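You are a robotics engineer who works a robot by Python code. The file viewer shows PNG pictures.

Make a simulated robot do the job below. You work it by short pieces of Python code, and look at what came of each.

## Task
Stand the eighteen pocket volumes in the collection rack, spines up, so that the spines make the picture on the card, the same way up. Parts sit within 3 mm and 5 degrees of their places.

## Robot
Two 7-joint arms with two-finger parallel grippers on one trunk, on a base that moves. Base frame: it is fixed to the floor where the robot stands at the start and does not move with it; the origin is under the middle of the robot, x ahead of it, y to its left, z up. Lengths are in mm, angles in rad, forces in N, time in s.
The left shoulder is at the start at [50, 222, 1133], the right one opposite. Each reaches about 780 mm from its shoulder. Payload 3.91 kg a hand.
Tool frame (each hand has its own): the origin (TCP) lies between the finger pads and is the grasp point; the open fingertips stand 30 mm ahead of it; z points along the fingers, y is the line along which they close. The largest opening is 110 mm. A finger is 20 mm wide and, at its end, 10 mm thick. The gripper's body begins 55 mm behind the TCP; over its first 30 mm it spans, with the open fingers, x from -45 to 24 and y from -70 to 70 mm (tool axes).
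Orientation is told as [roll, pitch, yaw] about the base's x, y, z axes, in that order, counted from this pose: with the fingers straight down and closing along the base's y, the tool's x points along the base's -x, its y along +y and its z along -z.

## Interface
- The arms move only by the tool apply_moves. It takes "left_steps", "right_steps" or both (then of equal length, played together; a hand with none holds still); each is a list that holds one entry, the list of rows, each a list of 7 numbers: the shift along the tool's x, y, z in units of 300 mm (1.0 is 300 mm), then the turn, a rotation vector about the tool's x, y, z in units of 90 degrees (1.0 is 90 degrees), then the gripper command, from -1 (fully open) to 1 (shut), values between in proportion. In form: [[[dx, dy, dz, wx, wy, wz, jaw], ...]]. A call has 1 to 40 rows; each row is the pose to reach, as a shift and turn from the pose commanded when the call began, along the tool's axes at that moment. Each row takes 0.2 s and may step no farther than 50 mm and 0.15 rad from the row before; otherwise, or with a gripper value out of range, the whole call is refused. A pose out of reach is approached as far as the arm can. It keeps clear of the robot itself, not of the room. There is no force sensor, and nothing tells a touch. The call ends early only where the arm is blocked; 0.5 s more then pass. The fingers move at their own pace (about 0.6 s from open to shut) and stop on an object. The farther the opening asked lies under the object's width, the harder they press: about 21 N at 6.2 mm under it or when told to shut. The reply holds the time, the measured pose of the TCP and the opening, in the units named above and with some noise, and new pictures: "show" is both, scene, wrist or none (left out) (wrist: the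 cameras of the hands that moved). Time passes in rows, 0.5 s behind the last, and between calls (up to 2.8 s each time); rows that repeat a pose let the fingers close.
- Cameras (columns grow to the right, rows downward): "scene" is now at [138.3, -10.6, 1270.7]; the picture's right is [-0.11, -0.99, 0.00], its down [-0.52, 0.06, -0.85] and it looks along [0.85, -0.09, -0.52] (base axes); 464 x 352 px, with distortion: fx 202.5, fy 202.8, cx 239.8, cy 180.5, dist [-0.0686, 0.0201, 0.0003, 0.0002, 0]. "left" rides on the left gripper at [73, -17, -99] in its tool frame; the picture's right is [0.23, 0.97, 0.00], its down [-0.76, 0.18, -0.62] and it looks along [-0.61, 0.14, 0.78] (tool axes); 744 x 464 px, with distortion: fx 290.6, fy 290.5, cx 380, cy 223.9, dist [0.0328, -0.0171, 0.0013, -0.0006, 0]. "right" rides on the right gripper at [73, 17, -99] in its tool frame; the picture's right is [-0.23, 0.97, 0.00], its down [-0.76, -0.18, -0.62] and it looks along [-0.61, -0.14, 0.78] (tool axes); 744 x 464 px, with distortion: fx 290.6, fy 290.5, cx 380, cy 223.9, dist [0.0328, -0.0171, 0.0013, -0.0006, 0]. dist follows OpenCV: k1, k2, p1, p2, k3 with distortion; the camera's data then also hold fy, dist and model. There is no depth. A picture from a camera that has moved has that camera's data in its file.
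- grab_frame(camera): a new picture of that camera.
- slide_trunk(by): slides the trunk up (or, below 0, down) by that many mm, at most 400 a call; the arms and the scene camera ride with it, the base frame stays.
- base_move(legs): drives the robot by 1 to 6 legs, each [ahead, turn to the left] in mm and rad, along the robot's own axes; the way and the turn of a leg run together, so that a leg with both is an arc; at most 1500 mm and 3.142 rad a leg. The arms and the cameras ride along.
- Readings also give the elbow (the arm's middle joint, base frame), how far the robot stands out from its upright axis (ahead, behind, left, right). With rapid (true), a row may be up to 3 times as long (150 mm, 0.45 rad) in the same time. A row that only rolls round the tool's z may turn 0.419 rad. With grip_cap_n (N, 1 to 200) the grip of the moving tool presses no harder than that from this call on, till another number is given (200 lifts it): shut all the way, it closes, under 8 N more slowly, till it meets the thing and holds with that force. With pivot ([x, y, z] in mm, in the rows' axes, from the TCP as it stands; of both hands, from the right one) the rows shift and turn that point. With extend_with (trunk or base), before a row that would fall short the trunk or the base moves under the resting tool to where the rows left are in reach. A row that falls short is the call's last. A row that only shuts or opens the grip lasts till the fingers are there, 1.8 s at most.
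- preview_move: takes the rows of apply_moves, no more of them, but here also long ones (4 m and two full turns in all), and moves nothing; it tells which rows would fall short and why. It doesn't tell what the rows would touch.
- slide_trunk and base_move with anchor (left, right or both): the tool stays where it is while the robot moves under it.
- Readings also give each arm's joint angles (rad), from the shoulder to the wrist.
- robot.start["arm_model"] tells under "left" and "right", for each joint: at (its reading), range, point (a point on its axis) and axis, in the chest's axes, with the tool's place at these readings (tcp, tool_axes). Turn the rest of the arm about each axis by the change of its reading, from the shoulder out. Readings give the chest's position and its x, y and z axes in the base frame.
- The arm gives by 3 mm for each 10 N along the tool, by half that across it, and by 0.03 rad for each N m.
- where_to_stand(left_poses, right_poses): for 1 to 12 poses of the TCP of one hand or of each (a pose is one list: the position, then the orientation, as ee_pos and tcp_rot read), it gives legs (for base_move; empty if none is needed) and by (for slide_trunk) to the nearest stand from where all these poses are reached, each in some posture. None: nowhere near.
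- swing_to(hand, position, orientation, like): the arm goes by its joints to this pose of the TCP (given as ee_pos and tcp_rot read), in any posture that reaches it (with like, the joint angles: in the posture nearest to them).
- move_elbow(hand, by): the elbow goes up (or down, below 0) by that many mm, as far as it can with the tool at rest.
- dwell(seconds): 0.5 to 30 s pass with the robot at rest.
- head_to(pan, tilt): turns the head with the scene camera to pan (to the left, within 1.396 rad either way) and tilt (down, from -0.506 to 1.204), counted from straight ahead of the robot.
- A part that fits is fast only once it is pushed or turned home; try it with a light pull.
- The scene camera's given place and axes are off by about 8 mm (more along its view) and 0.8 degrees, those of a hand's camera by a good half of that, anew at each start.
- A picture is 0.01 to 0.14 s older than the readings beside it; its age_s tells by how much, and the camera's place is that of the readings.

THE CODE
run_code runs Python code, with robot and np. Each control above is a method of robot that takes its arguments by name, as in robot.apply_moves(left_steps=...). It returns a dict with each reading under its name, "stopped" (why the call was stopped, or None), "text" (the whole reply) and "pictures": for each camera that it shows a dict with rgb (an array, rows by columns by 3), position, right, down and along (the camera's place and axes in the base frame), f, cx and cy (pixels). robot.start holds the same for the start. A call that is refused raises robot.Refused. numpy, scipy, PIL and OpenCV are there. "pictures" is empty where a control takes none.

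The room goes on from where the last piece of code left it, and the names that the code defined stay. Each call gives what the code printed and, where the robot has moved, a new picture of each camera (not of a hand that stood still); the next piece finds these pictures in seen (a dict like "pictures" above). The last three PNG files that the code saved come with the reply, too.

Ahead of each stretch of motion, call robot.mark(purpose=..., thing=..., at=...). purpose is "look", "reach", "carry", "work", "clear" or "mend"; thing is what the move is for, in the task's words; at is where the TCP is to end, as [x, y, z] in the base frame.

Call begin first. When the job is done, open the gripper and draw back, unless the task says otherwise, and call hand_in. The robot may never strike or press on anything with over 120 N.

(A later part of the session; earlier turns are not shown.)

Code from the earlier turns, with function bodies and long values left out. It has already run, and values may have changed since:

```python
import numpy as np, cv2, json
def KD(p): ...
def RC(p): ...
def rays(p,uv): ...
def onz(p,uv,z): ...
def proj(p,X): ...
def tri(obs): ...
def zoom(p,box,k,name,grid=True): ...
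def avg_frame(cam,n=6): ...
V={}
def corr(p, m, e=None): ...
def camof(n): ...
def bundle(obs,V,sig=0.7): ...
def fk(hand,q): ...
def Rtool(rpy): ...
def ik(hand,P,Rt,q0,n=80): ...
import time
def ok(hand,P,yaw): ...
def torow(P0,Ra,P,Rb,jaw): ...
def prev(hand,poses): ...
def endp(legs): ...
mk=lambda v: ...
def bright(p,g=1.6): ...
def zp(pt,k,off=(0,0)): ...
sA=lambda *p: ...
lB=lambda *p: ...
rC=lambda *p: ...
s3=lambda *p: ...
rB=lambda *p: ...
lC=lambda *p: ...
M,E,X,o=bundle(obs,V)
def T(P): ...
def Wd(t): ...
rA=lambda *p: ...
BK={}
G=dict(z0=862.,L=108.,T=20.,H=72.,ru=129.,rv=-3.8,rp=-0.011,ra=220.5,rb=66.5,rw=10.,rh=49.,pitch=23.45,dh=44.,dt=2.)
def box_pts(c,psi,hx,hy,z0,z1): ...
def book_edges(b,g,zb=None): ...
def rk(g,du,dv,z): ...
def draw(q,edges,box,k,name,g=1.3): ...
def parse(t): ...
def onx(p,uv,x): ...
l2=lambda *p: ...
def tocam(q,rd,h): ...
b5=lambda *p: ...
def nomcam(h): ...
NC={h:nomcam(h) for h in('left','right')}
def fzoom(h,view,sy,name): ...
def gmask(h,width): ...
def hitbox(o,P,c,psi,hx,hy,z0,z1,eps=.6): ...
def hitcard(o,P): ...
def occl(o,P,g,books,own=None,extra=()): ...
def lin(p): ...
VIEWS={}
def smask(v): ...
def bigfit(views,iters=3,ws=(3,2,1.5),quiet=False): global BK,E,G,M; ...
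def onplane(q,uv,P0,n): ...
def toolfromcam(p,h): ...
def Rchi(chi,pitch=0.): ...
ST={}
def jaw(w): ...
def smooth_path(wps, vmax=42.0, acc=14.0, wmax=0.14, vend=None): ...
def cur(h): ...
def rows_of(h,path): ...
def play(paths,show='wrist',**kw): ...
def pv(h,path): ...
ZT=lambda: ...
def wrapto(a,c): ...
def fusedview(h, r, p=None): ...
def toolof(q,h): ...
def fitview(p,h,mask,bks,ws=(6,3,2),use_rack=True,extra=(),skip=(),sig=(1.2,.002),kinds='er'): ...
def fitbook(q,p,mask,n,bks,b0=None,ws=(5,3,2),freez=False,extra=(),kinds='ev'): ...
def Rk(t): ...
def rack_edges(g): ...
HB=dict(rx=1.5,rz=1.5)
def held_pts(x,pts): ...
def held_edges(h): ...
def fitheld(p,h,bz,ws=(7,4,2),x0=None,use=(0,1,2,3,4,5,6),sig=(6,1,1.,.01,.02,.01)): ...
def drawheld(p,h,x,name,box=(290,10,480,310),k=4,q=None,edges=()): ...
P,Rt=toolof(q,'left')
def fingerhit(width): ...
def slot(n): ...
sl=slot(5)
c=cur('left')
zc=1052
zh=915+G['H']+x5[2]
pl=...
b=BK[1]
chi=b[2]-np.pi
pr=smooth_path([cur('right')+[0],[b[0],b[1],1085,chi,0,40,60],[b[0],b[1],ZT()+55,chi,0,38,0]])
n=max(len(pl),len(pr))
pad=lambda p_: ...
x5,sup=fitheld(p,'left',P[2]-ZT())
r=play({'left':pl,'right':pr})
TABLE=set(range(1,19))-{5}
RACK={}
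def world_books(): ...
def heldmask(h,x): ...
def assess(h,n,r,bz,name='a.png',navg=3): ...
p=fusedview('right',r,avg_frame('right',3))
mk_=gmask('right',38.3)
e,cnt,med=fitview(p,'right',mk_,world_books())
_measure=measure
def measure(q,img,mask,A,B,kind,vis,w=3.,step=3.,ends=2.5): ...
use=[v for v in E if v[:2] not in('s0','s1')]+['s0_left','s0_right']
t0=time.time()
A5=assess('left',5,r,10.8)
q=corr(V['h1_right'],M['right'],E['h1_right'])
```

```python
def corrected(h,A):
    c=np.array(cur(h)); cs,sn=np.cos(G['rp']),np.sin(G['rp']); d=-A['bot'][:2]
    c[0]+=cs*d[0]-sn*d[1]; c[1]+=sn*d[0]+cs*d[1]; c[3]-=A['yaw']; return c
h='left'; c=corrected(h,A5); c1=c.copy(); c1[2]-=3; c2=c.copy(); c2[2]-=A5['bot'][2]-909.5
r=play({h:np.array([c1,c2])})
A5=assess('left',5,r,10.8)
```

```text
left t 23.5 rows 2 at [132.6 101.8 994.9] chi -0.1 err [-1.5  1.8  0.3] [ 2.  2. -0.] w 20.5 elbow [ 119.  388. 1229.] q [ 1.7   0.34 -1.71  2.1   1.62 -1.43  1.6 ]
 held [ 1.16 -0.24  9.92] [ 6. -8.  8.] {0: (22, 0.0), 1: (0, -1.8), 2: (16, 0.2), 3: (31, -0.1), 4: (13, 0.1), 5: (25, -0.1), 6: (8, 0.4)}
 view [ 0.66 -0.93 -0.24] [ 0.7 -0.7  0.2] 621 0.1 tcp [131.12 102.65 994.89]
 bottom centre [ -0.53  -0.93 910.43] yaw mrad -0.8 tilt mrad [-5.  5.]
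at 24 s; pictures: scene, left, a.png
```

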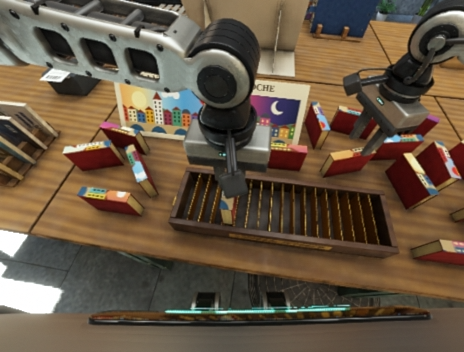

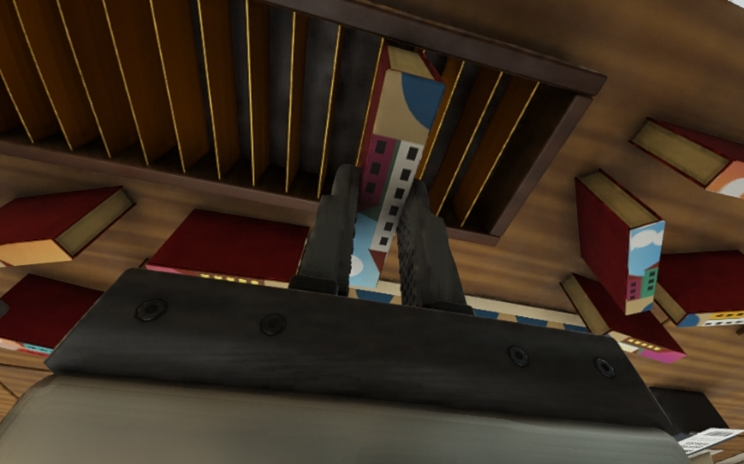

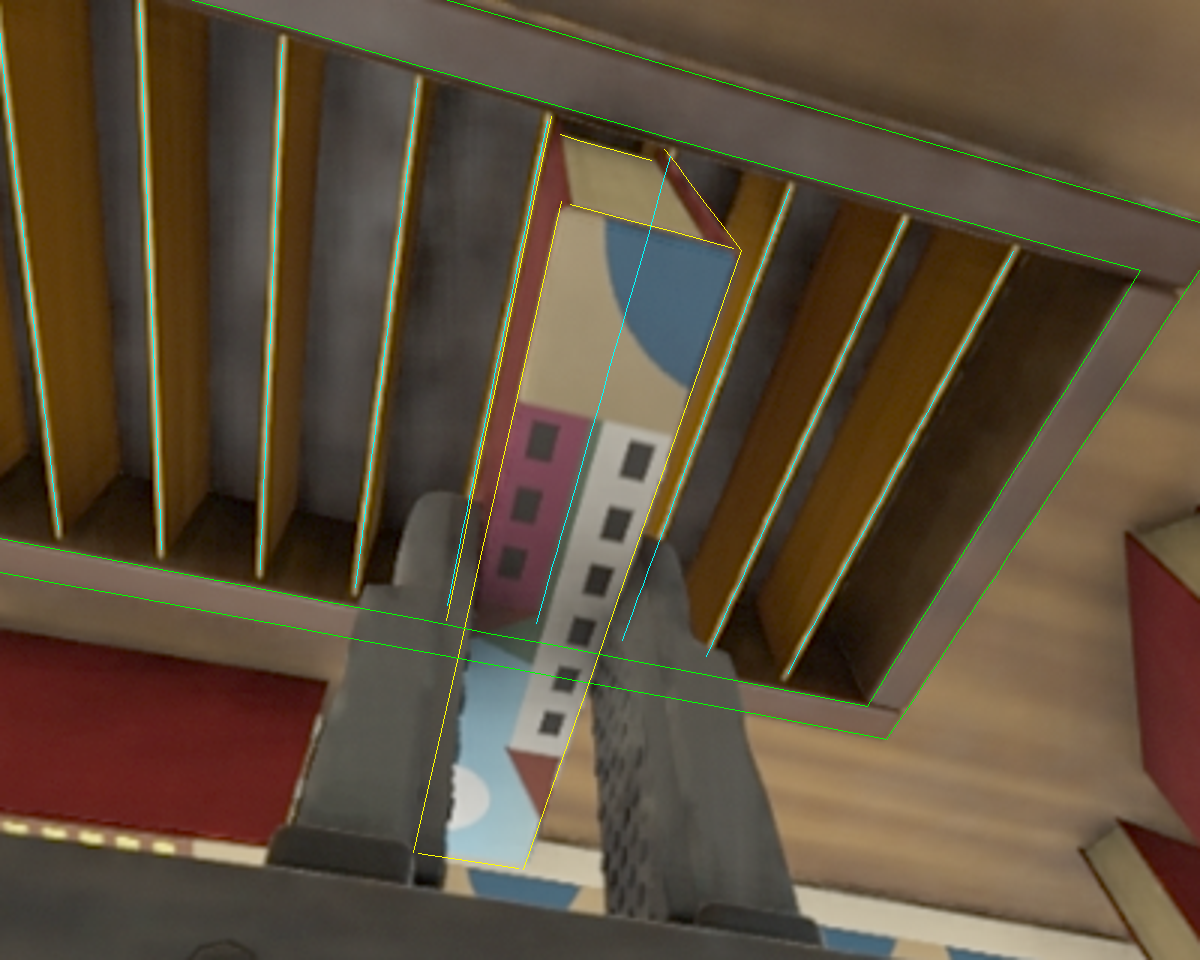

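```python
h='left'; c=np.array(cur(h)); c[0]+=.4; c[1]+=.7
path=np.array([c-[0,0,dz,0,0,0] for dz in(2,5,9,13,16)])
r=play({h:path})
A5=assess('left',5,r,10.8)
```

```text
left t 24.8 rows 5 at [133.  102.5 978.9] chi -0.1 err [-0.2  2.4  0.7] [ 2.  2. -0.] w 20.5 elbow [ 124.  389. 1222.] q [ 1.68  0.34 -1.75  2.1   1.59 -1.4   1.6 ]
 held [ 0.89  0.06 11.29] [  8. -12.   4.] {0: (21, 0.0), 1: (9, 0.1), 2: (16, 0.0), 3: (28, 0.0), 4: (0, -5.0), 5: (25, -0.2), 6: (2, 2.2)}
 view [-0.2  -1.26 -0.58] [ 0.5 -0.9  1. ] 626 0.12 tcp [132.77 103.18 978.77]
 bottom centre [  1.69  -0.25 892.94] yaw mrad 3.1 tilt mrad [-9.  7.]
at 25 s; pictures: scene, left, a.png
```

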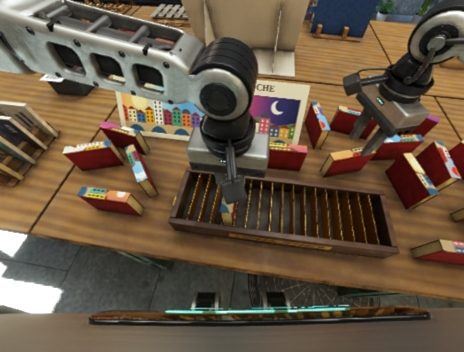

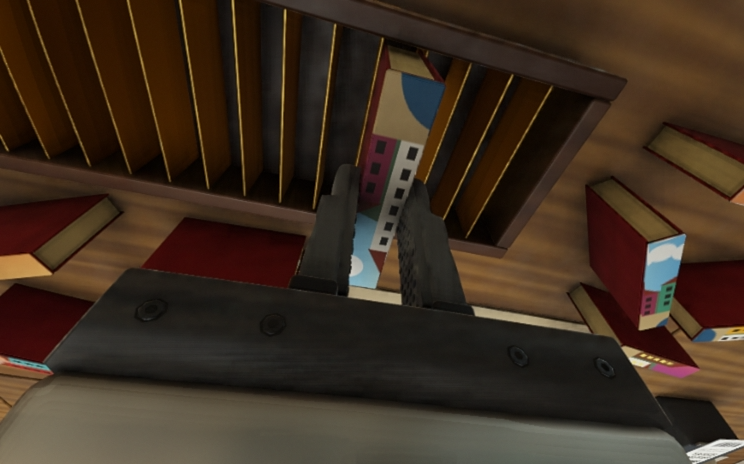

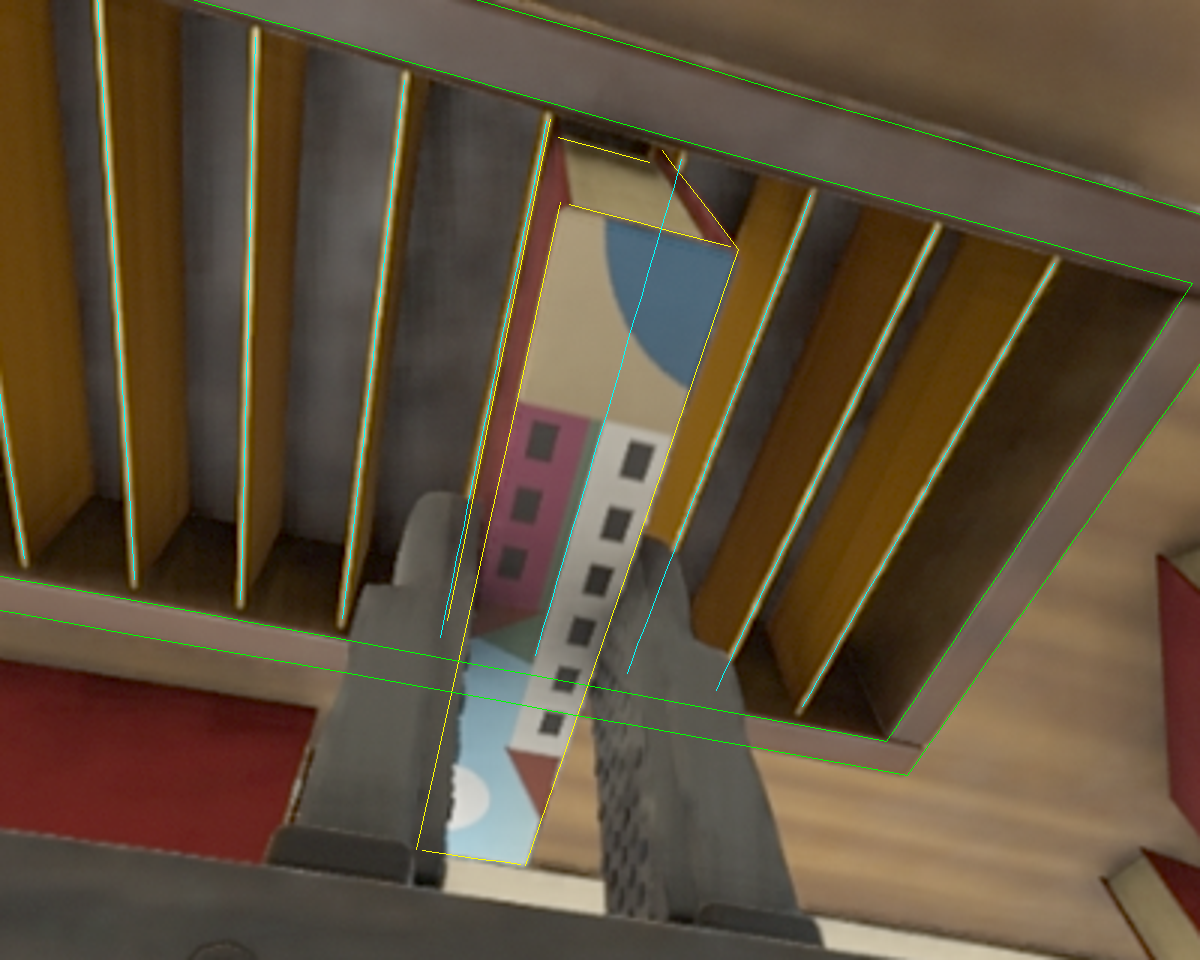

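```python
h='left'; c=np.array(cur(h)); c[0]-=.8; c[2]-=25.5
path=smooth_path([cur(h)+[0],[*c,0]],vmax=12); op=c.copy(); op[5]=34
r=play({h:np.r_[path,[c],[op]]})
p=fusedview(h,r,avg_frame(h,3)); x,sup=fitheld(p,h,11,use=(0,1,2,3),sig=(6,2,3,.01,.005,.02)); print(x[:3],x[3:]*1000,sup)
mk=heldmask(h,x)|gmask(h,34); bks=world_books()
e,cnt,med=fitview(p,h,mk,bks,skip=tuple(bks)); q=corr(p,M[h],e); P,Rt=toolof(q,h); print(T(P),cnt,med,Rk(T(P+Rt@x[:3]))-[0,4.5*G['pitch'],0])
drawheld(p,h,x,'a.png',(200,0,600,320),3,q,rack_edges(G))
```

```text
left t 26.1 rows 5 at [132.2 102.5 953.4] chi -0.1 err [-0.2  2.  -0.8] [ 2.  2. -0.] w 34.5 elbow [ 125.  385. 1204.] q [ 1.62  0.33 -1.8   2.09  1.51 -1.36  1.61]
[ 0.93 -0.23 10.36] [ 0.84 -1.69  4.09] {0: (22, 0.0), 1: (8, -0.1), 2: (16, 0.2), 3: (31, -0.1)}
[131.46 103.19 952.03] 577 0.12419209505719378 [ -0.34  -0.03 941.67]
at 26 s; pictures: scene, left, a.png
```

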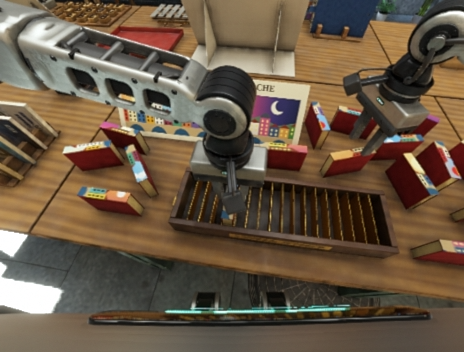

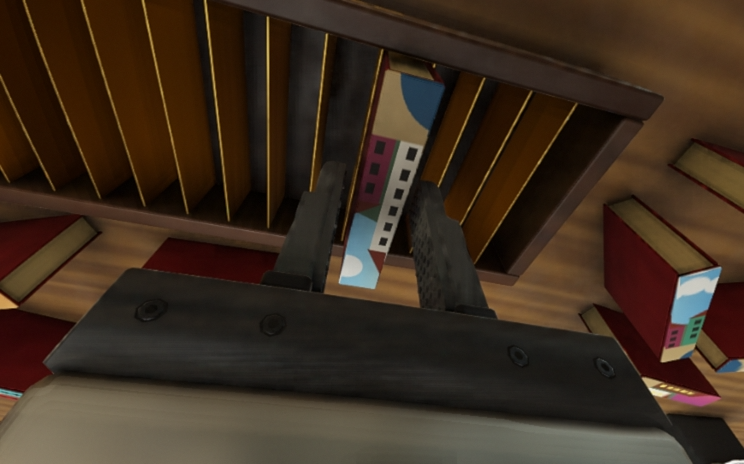

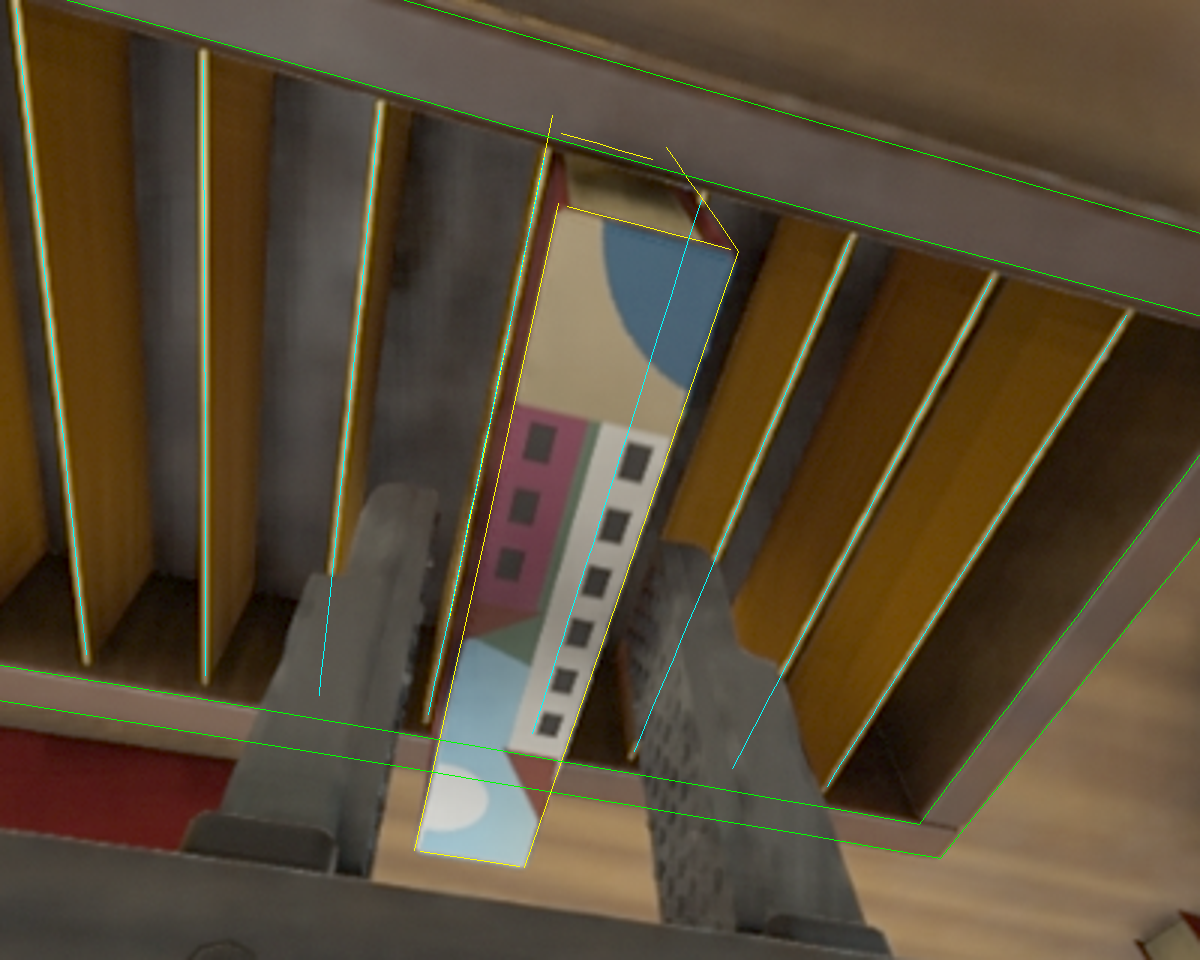

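```python
RACK[5]=np.r_[slot(5),G['rp']]
rsrc=r'''
NAMES={1:'red and cream houses, dawn',2:'cream and blue houses, sun',3:'blue and amber houses, sun',4:'amber house and white tower',5:'white tower and maroon house',6:'maroon and green houses',7:'green and orange houses',8:'orange and purple houses',9:'purple and peach houses, balloon',10:'peach and red houses, balloon',11:'red and teal houses',12:'teal and yellow houses',13:'yellow house and brown tower',14:'brown tower and white house',15:'white and pink houses',16:'pink and blue houses, moon',17:'blue and amber houses, night',18:'amber and green houses, night'}
nm=lambda n:'pocket volume %d (%s)'%(n,NAMES[n])
HOLD={}; OFFS={}; LASTR={}
def go(paths,**kw):
    r=play(paths,**kw)
    for h in paths: LASTR[h]=r
    return r
def look_book(h,n,name='a.png',b0=None):
    r=LASTR[h]; p=fusedview(h,r,avg_frame(h,2)); mk=gmask(h,float(r[h+'_gripper_width'])); bks=world_books()
    e,cnt,med=fitview(p,h,mk,bks,skip=tuple(RACK),ws=(5,3,2)); q=corr(p,M[h],e); P,Rt=toolof(q,h)
    b,_,sup=fitbook(q,p,mk,n,bks,b0=b0,ws=(4,2.5,2)); off=T(P)-ST[h]['P']; d=b-BK[n]
    print(' book',n,'moved by',d[:2],round(np.degrees(d[2]),2),sup,'view',e[:3],cnt,round(med,2),'off',off)
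    if name: draw(q,book_edges(b,G)[:4],(280,0,480,300),3,name,1.6)
    good=np.linalg.norm(d[:2])<2.5 and abs(d[2])<.03 and sum(sup.get(j,(0,))[0]>=4 for j in range(4))>=4
    return b,off,good
def grasp(h,n,b,off,depth,along=0.,pitch=0.):
    chi=b[2]+np.round((ST[h]['chi']-b[2])/np.pi)*np.pi; ax=np.array([np.cos(chi),np.sin(chi),0])
    tg=np.array([b[0],b[1],ZT()+30-depth])+along*ax-off; w=ST[h]['w']
    path=smooth_path([cur(h)+[0],[*tg,chi,pitch,w,0]],vmax=24,vend=(12,10))
    robot.mark(purpose='reach',thing=nm(n),at=list(Wd(tg)))
    r=go({h:np.r_[path,[path[-1]],[[*tg,chi,pitch,12]]]})
    w=float(r[h+'_gripper_width']); assert 19<w<22,w
    TABLE.discard(n); HOLD[h]=dict(n=n,bz=30.-depth,dchi=chi-b[2],depth=depth)
    return r
def carry_path(h,chi_end,via=(),zb=913.):
    n=HOLD[h]['n']; c=cur(h); bz=HOLD[h]['bz']; sl=slot(n)-OFFS.get((h,round(chi_end)),np.zeros(2)); chi=chi_end+G['rp']-YOFF.get(h,0)
    zc=966+G['H']+bz; zh=zb+G['H']+bz
    return smooth_path([c+[0],[c[0],c[1],zc,c[3],c[4],12,22]]+[list(v) for v in via]+[[*sl,zc,chi,0,12,20],[*sl,zh,chi,0,12,0]],vend=(20,11))
def carry(h,path,other=None,name='a.png'):
    n=HOLD[h]['n']; robot.mark(purpose='carry',thing=nm(n)+' to slot %d of the collection rack'%n,at=list(Wd([*slot(n),G['zf']+G['H']+HOLD[h]['bz']])))
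    r=go({h:path,**(other or {})}); return assess(h,n,r,HOLD[h]['bz'],name,2)
def trim(h,A,name='a.png',zb=909.):
    c=corrected(h,A); c0=np.array(cur(h)); c[2]-=max(0,A['bot'][2]-zb)
    r=go({h:np.array([c0+(c-c0)*[.8,.8,.5,.8,1,1],c])}); return assess(h,HOLD[h]['n'],r,HOLD[h]['bz'],name,2)
def insert(h,A,name='b.png',k=1.):
    n=HOLD[h]['n']; c0=np.array(cur(h)); c=c0+(corrected(h,A)-c0)*k
    zend=A['P'][2]-(A['bot'][2]-G['zf']-.3)
    if (n-1 in RACK) or (n+1 in RACK): zend=max(zend,G['zf']+G['H']+31.)
    D=A['P'][2]-zend; d0=A['bot'][2]-902
    dz=[d0*.3,d0*.65,d0,d0+5]; m=int(np.ceil((D-dz[-1])/10)); dz+=list(dz[-1]+(D-dz[-1])*np.sin(np.linspace(0,1.2,m+1)[1:])/np.sin(1.2))
    path=np.array([c-[0,0,z,0,0,0] for z in dz]); path[0,[0,1,3]]=(c0+(c-c0)*.8)[[0,1,3]]
    r=go({h:path}); p=fusedview(h,r,avg_frame(h,2))
    x,sup=fitheld(p,h,A['x'][2],use=(0,1,2,3),x0=A['x'],sig=(6,1,3,.01,.02,.01)); mk=heldmask(h,x); bks=world_books()
    e,cnt,med=fitview(p,h,mk,bks,skip=tuple(bks)); q=corr(p,M[h],e); P,Rt=toolof(q,h); top=Rk(T(P+Rt@x[:3]))-[0,(9.5-n)*G['pitch'],0]
    slip=spine_shift(A['p'],p,h,A['x'])
    print(' in hand',x[:3],(x[3:]*1000).round(0),'slip px',slip,'top',top,'tcp z',round(T(P)[2],1),'wanted',round(zend,1),cnt,round(med,2))
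    if name: drawheld(p,h,x,name,(200,0,600,320),3,q,rack_edges(G))
    return abs(T(P)[2]-zend)<3 and np.abs(slip).max()<2.5
def spine_shift(p0,p1,h,x):
    qn=corr(NC[h],M[h]); out=[]
    for xx in(48,-5,-40):
        c=proj(qn,held_pts(x,np.array([[xx,0,0.]])))[0].round().astype(int); s_=12 if xx>0 else 8; s2=30 if xx>0 else 16
        a=p0['rgb'][max(0,c[1]-s2):c[1]+s2,c[0]-s_:c[0]+s_]; y0=max(0,c[1]-s2); yb=max(0,y0-12); b=p1['rgb'][yb:c[1]+s2+12,c[0]-s_-4:c[0]+s_+4]
        m=cv2.matchTemplate(b.astype(np.float32),a.astype(np.float32),cv2.TM_CCOEFF_NORMED); iy=np.arange(m.shape[0])-(y0-yb)
        m=m-.002*np.abs(iy)[:,None]; out.append(iy[np.unravel_index(m.argmax(),m.shape)[0]])
    return np.array(out)
def leave_path(h,dest,w=38.):
    # open, rise, and flow on through dest (waypoints)
    c=cur(h); o=list(c); o[5]=34; zc=max(c[2]+45,1010)
    return np.r_[[o],smooth_path([o+[0],[c[0],c[1],zc,c[3],c[4],34,22]]+[list(d) for d in dest])]
def hover_wps(n,chi,z=None,zc=1020,w=38):
    b=BK[n]; chi=b[2]+np.round((chi-b[2])/np.pi)*np.pi; z=ZT()+55 if z is None else z
    return [[b[0],b[1],max(zc,z+12),chi,0,w,25],[b[0],b[1],z,chi,0,w,0]]
def release(h,path,nxt=None,other=None):
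    n=HOLD[h]['n']; k=int(np.argmax(path[:,2]>path[0,2]+30))
    if nxt is None: robot.mark(purpose='clear',thing=nm(n),at=list(Wd(path[-1,:3])))
    else: robot.mark(purpose='reach',thing=nm(nxt)+', after letting go of volume %d'%n,at=list(Wd([*BK[nxt][:2],ZT()+15])))
    r=go({h:path,**(other or {})}); RACK[n]=np.r_[slot(n),G['rp']]; del HOLD[h]; return r
YOFF={'left':-.008}
'''
exec(rsrc)
LASTR['right']=r
OFFS[('left',0)]=np.array([-1.2,.7])
pl=leave_path('left',hover_wps(4,np.radians(-72),z=1025,zc=1040))[1:]
print(pv('left',pl))
robot.mark(purpose='clear',thing=nm(5),at=list(Wd(pl[-1,:3])))
r=go({'left':pl}); LASTR['right']=r
b,off,good=look_book('right',1); print(good)
```

```text
every row is in reach
left t 29.5 rows 15 at [ 209.8  461.5 1025. ] chi -72.2 err [ 0.4  0.5 -1.3] [-1.  2.  0.] w 37.4 elbow [ -63.  556. 1210.] q [ 1.72  1.21 -1.69  1.74  1.63 -1.58 -0.87]
 book 1 moved by [-0.   -0.01] -0.05 {0: (19, -0.0), 1: (40, 0.05), 2: (12, -0.02), 3: (40, 0.07)} view [-0.33  0.06 -0.46] 556 0.17 off [ 0.81 -0.21 -0.09]
True
at 29 s; pictures: scene, left, a.png
```

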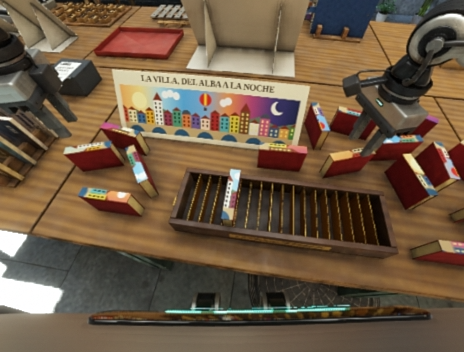

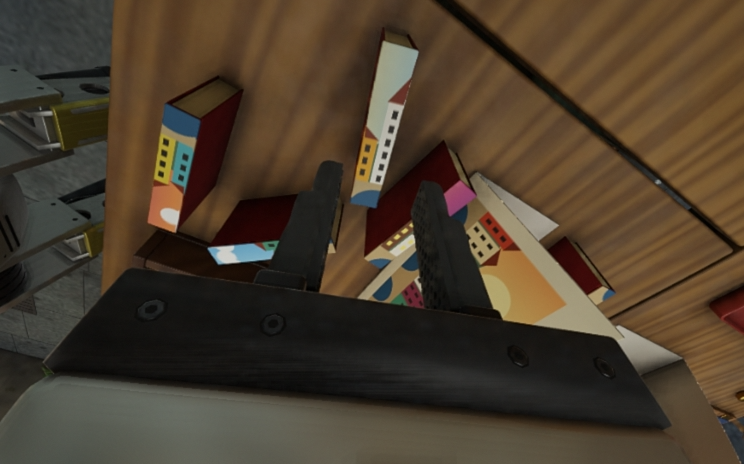

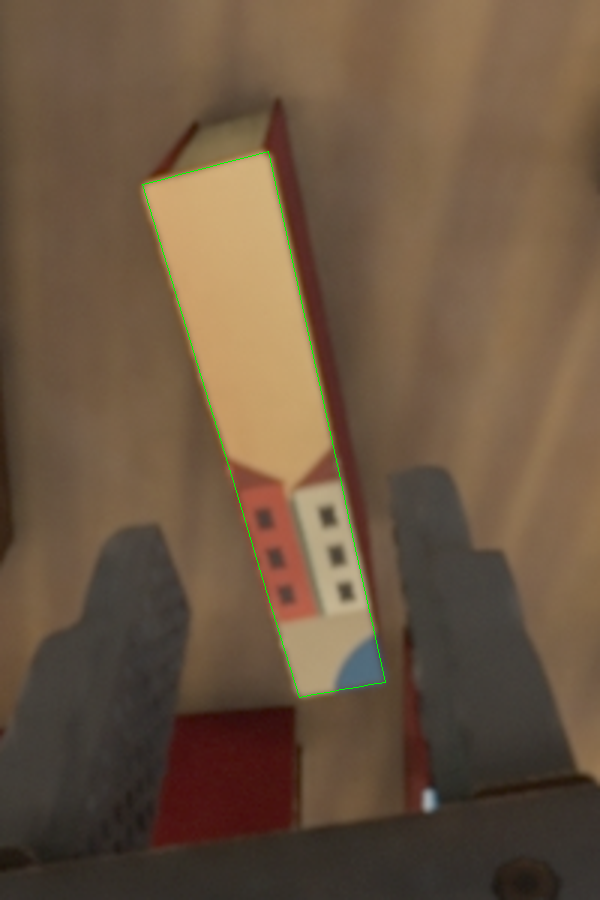

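```python
r=grasp('right',1,b,off,18)
path=carry_path('right',-np.pi); t=pv('right',path); print(len(path),t)
if t.startswith('every'):
    A=carry('right',path)
```

```text
right t 31.0 rows 6 at [ 271.3 -158.4  945.5] chi -70.2 err [1.2 0.2 0.9] [4. 3. 1.] w 20.5 elbow [ 115. -391. 1203.] q [ 1.65  1.03 -1.87  1.94 -1.61  1.34 -0.87]
24 every row is in reach
right t 36.2 rows 24 at [131.9 196.7 999.5] chi -180.7 err [ 1.5 -1.1  1.4] [ 4. -1.  5.] w 20.5 elbow [ 184.  -79. 1275.] q [ 1.86 -0.12 -1.83  1.65 -1.29  1.26  1.84]
 held [-0.5  -0.3  11.63] [-6.  0.  0.] {0: (22, -0.0), 2: (31, -0.0), 3: (16, 0.0), 4: (12, 0.0), 5: (19, 1.3), 6: (4, -1.3)}
 view [-0.28 -0.99 -0.03] [ 0.8 -0.7  0.3] 336 0.09 tcp [132.89 194.73 999.81]
 bottom centre [  0.42  -1.87 913.64] yaw mrad 3.8 tilt mrad [1. 4.]
at 36 s; pictures: scene, right, a.png
```

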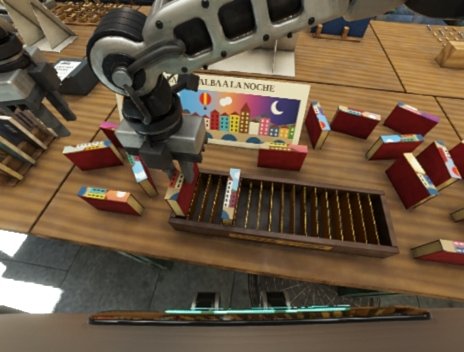

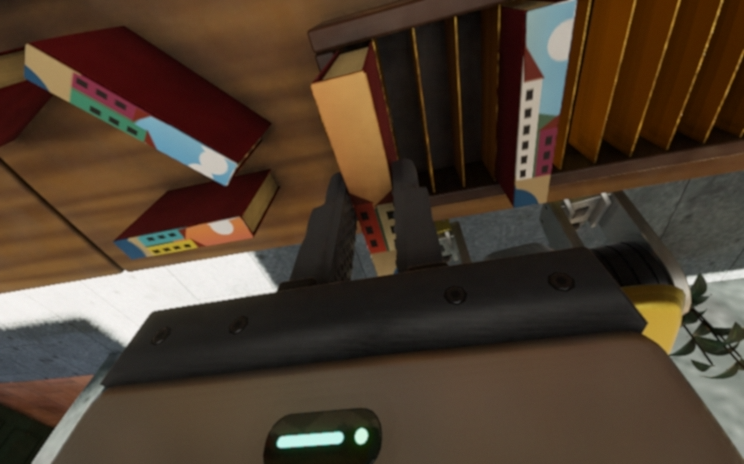

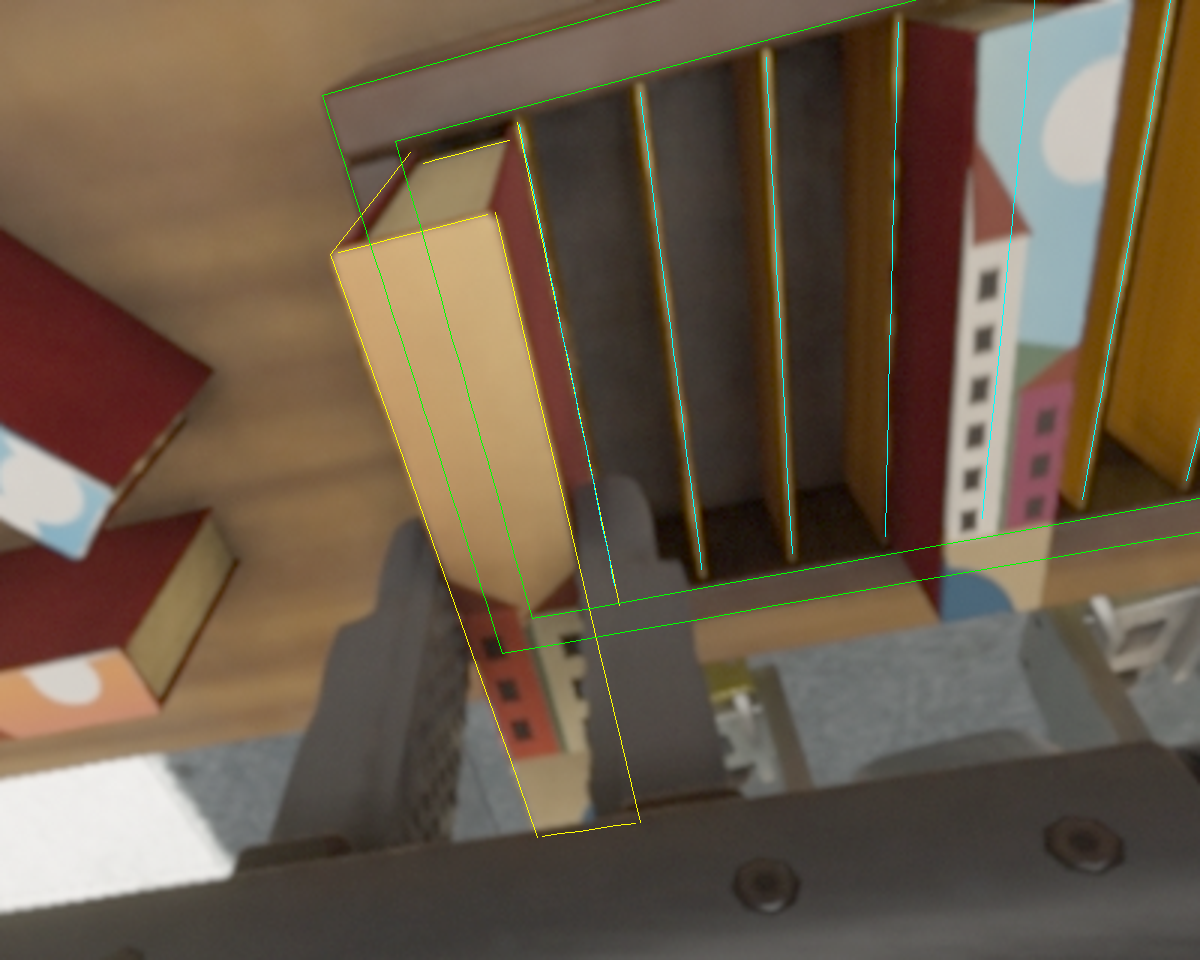

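```python
A=trim('right',A)
```

```text
right t 37.1 rows 2 at [131.5 198.5 994.9] chi -180.9 err [ 0.9 -0.9 -0.6] [ 2.  2. -0.] w 20.5 elbow [ 183.  -74. 1275.] q [ 1.87 -0.14 -1.85  1.64 -1.28  1.24  1.84]
 held [-0.54 -0.33 11.88] [-2. -0.  0.] {0: (22, -0.0), 1: (0, 2.5), 2: (31, -0.1), 3: (16, 0.1), 4: (12, -0.0), 5: (9, 0.2), 6: (5, -1.2)}
 view [-0.6  -0.37  0.48] [ 0.9 -0.7 -0.4] 337 0.09 tcp [131.5  197.12 993.8 ]
 bottom centre [ -1.14   0.75 907.37] yaw mrad -4.2 tilt mrad [2. 1.]
at 37 s; pictures: scene, right, a.png
```

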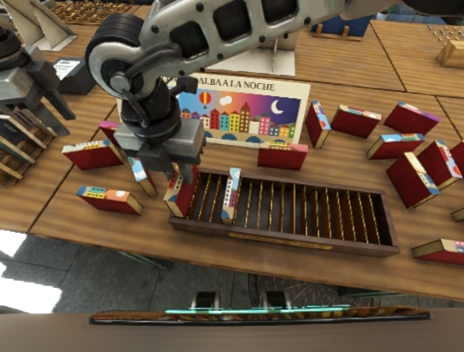

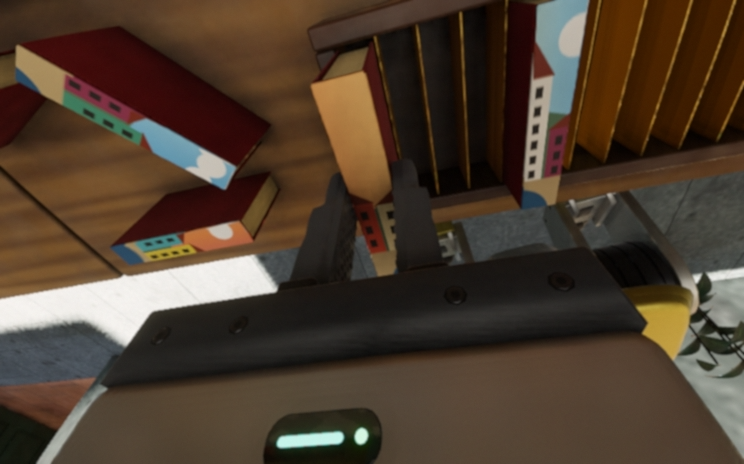

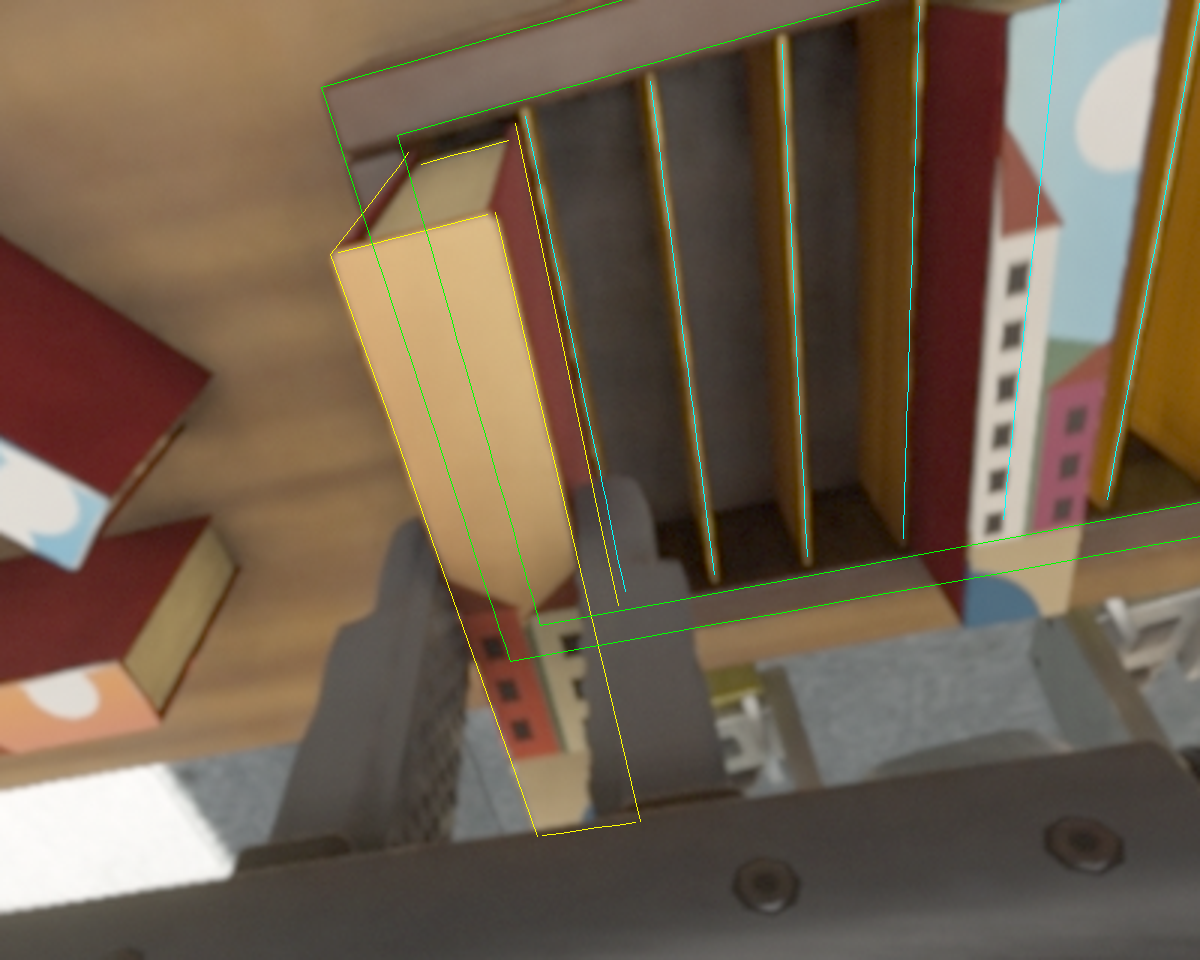

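```python
okk=insert('right',A,'a.png',k=.65); print(okk)
```

```text
right t 38.9 rows 7 at [132.3 198.  954.8] chi -180.7 err [-0.4 -0.2 -1.3] [ 1.  3. -1.] w 20.5 elbow [ 186.  -65. 1252.] q [ 1.8  -0.17 -1.92  1.62 -1.34  1.18  1.86]
 in hand [-0.5  -0.55 12.73] [ 1. 19.  5.] slip px [0 0 0] top [ -0.35   1.01 941.45] tcp z 954.2 wanted 953.7 255 0.13
True
at 39 s; pictures: scene, right, a.png
```

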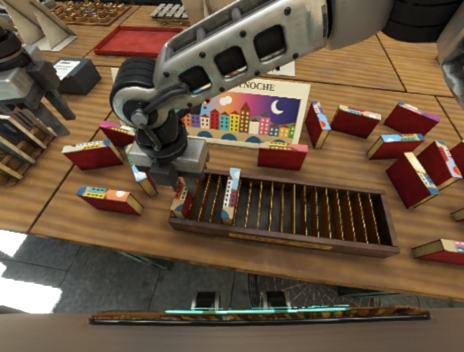

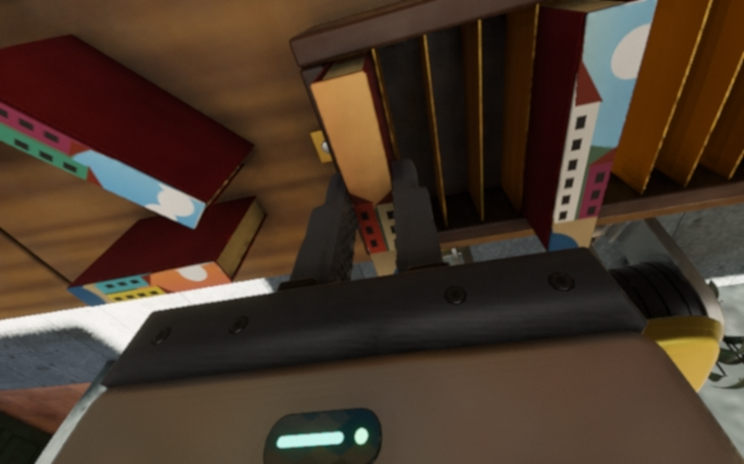

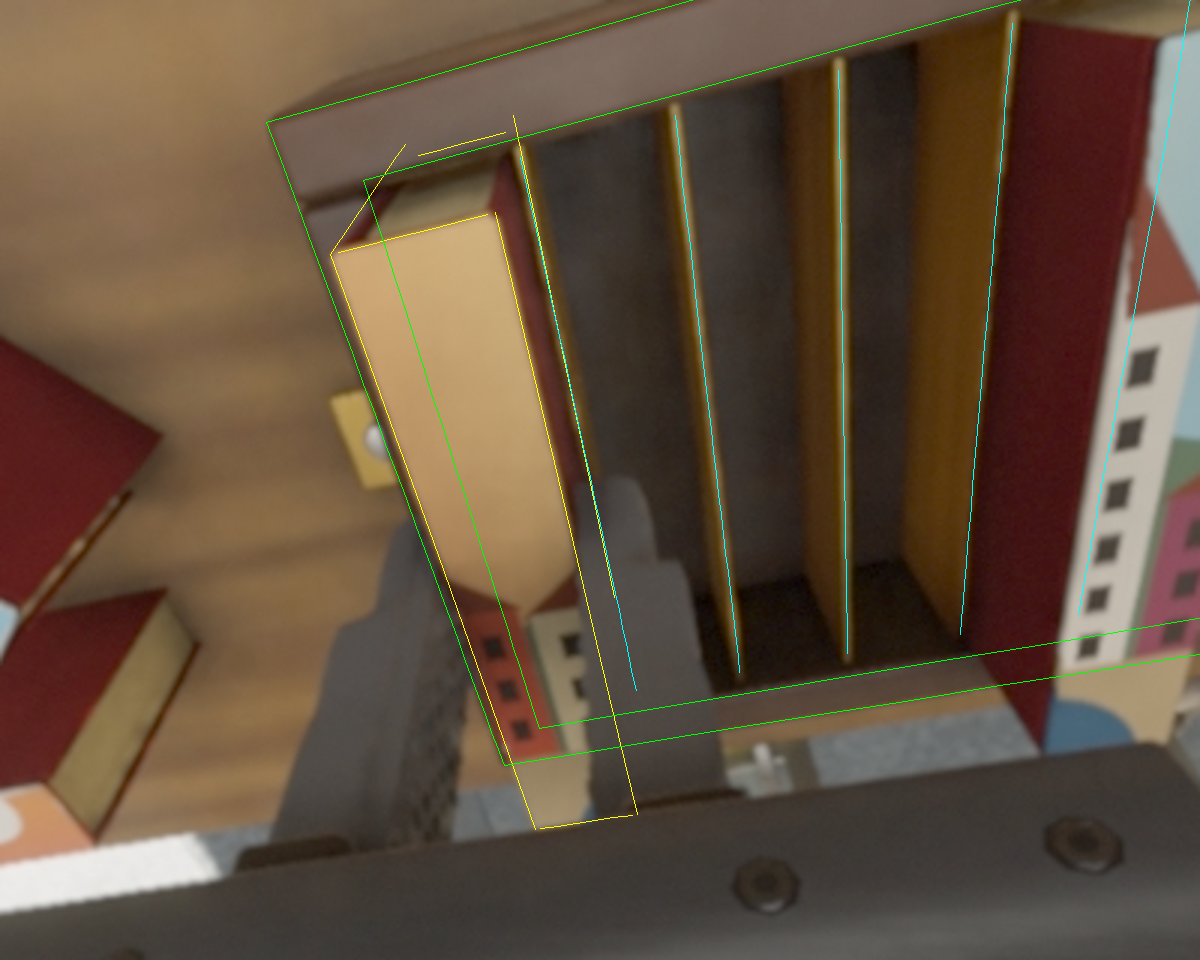

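```python
OFFS[('right',-3)]=np.array([0.,-1.3]); OFFS[('right',0)]=np.array([0.5,-1.2])
path=leave_path('right',hover_wps(3,np.radians(-141))); t=pv('right',path); print(len(path),t)
if t.startswith('every'):
    r=release('right',path,3); b,off,good=look_book('right',3); print(good)
```

```text
25 every row is in reach
right t 44.6 rows 25 at [ 312.6 -486.4  988.4] chi -141.7 err [ 0.7  0.2 -0. ] [3. 3. 1.] w 37.5 elbow [  30. -446. 1208.] q [ 1.85  1.36 -2.    1.17 -1.45  1.46 -0.75]
 book 3 moved by [0.06 0.09] -0.26 {0: (12, 0.08), 1: (40, 0.02), 2: (19, 0.01), 3: (39, 0.07)} view [ 1.07 -1.66  0.09] 268 0.22 off [ 1.87 -1.37 -0.4 ]
True
at 45 s; pictures: scene, right, a.png
```

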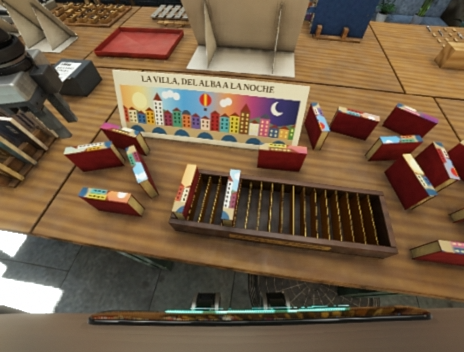

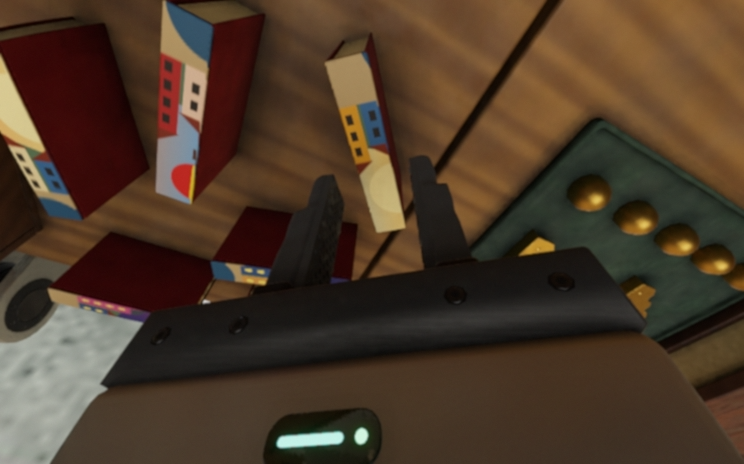

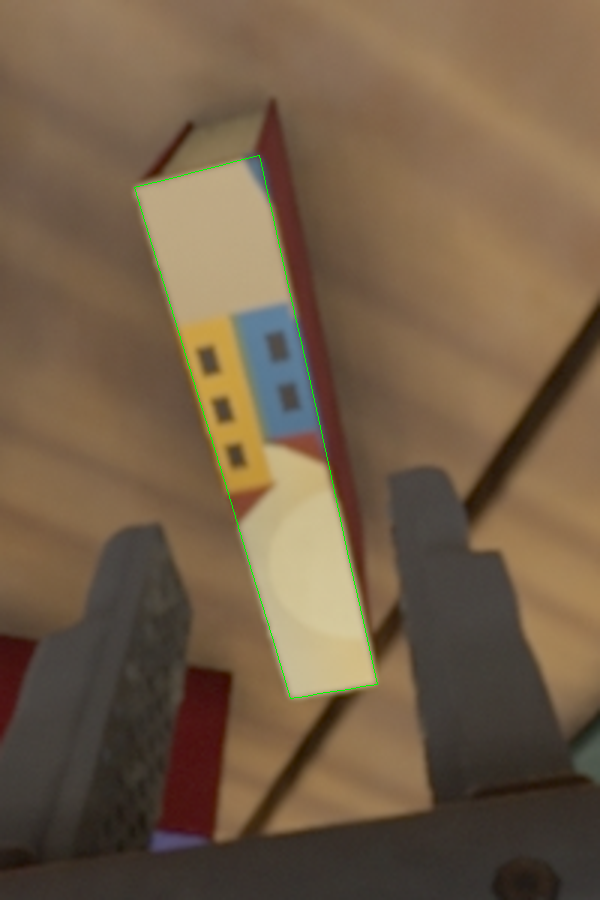

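```python
def pick_carry(h,n,b,off,depth,chi_end,name='a.png',**kw):
    grasp(h,n,b,off,depth)
    assert abs(wrapto(chi_end-HOLD[h]['dchi'],0))<.1,'wrong way up'
    path=carry_path(h,chi_end,**kw); t=pv(h,path); print(len(path),t)
    assert t.startswith('every')
    return carry(h,path,name=name)
A=pick_carry('right',3,b,off,18,0.)
```

```text
right t 46.3 rows 6 at [ 310.7 -484.9  945.8] chi -141.9 err [-1.  -0.6 -0.8] [ 4.  3. -0.] w 20.5 elbow [  29. -444. 1203.] q [ 1.75  1.36 -2.03  1.17 -1.42  1.33 -0.74]
28 every row is in reach
right t 52.3 rows 28 at [130.9 151.  999.5] chi -0.7 err [1.  0.2 0.5] [-2.  1.  3.] w 20.5 elbow [ 201. -122. 1251.] q [ 1.76  0.04 -1.76  1.83 -1.43  1.35 -1.23]
 held [ 1.73 -0.47 11.59] [-4.  6.  2.] {0: (22, 0.0), 1: (5, -0.1), 2: (31, 0.0), 3: (17, -0.1), 4: (12, 0.0), 5: (26, 0.1), 6: (5, -0.0)}
 view [ 0.04 -0.29  0.04] [ 0.3 -0.3  0.4] 597 0.1 tcp [130.98 150.81 998.61]
 bottom centre [ -2.63   0.63 912.48] yaw mrad -1.6 tilt mrad [ 6. -2.]
at 52 s; pictures: scene, right, a.png
```

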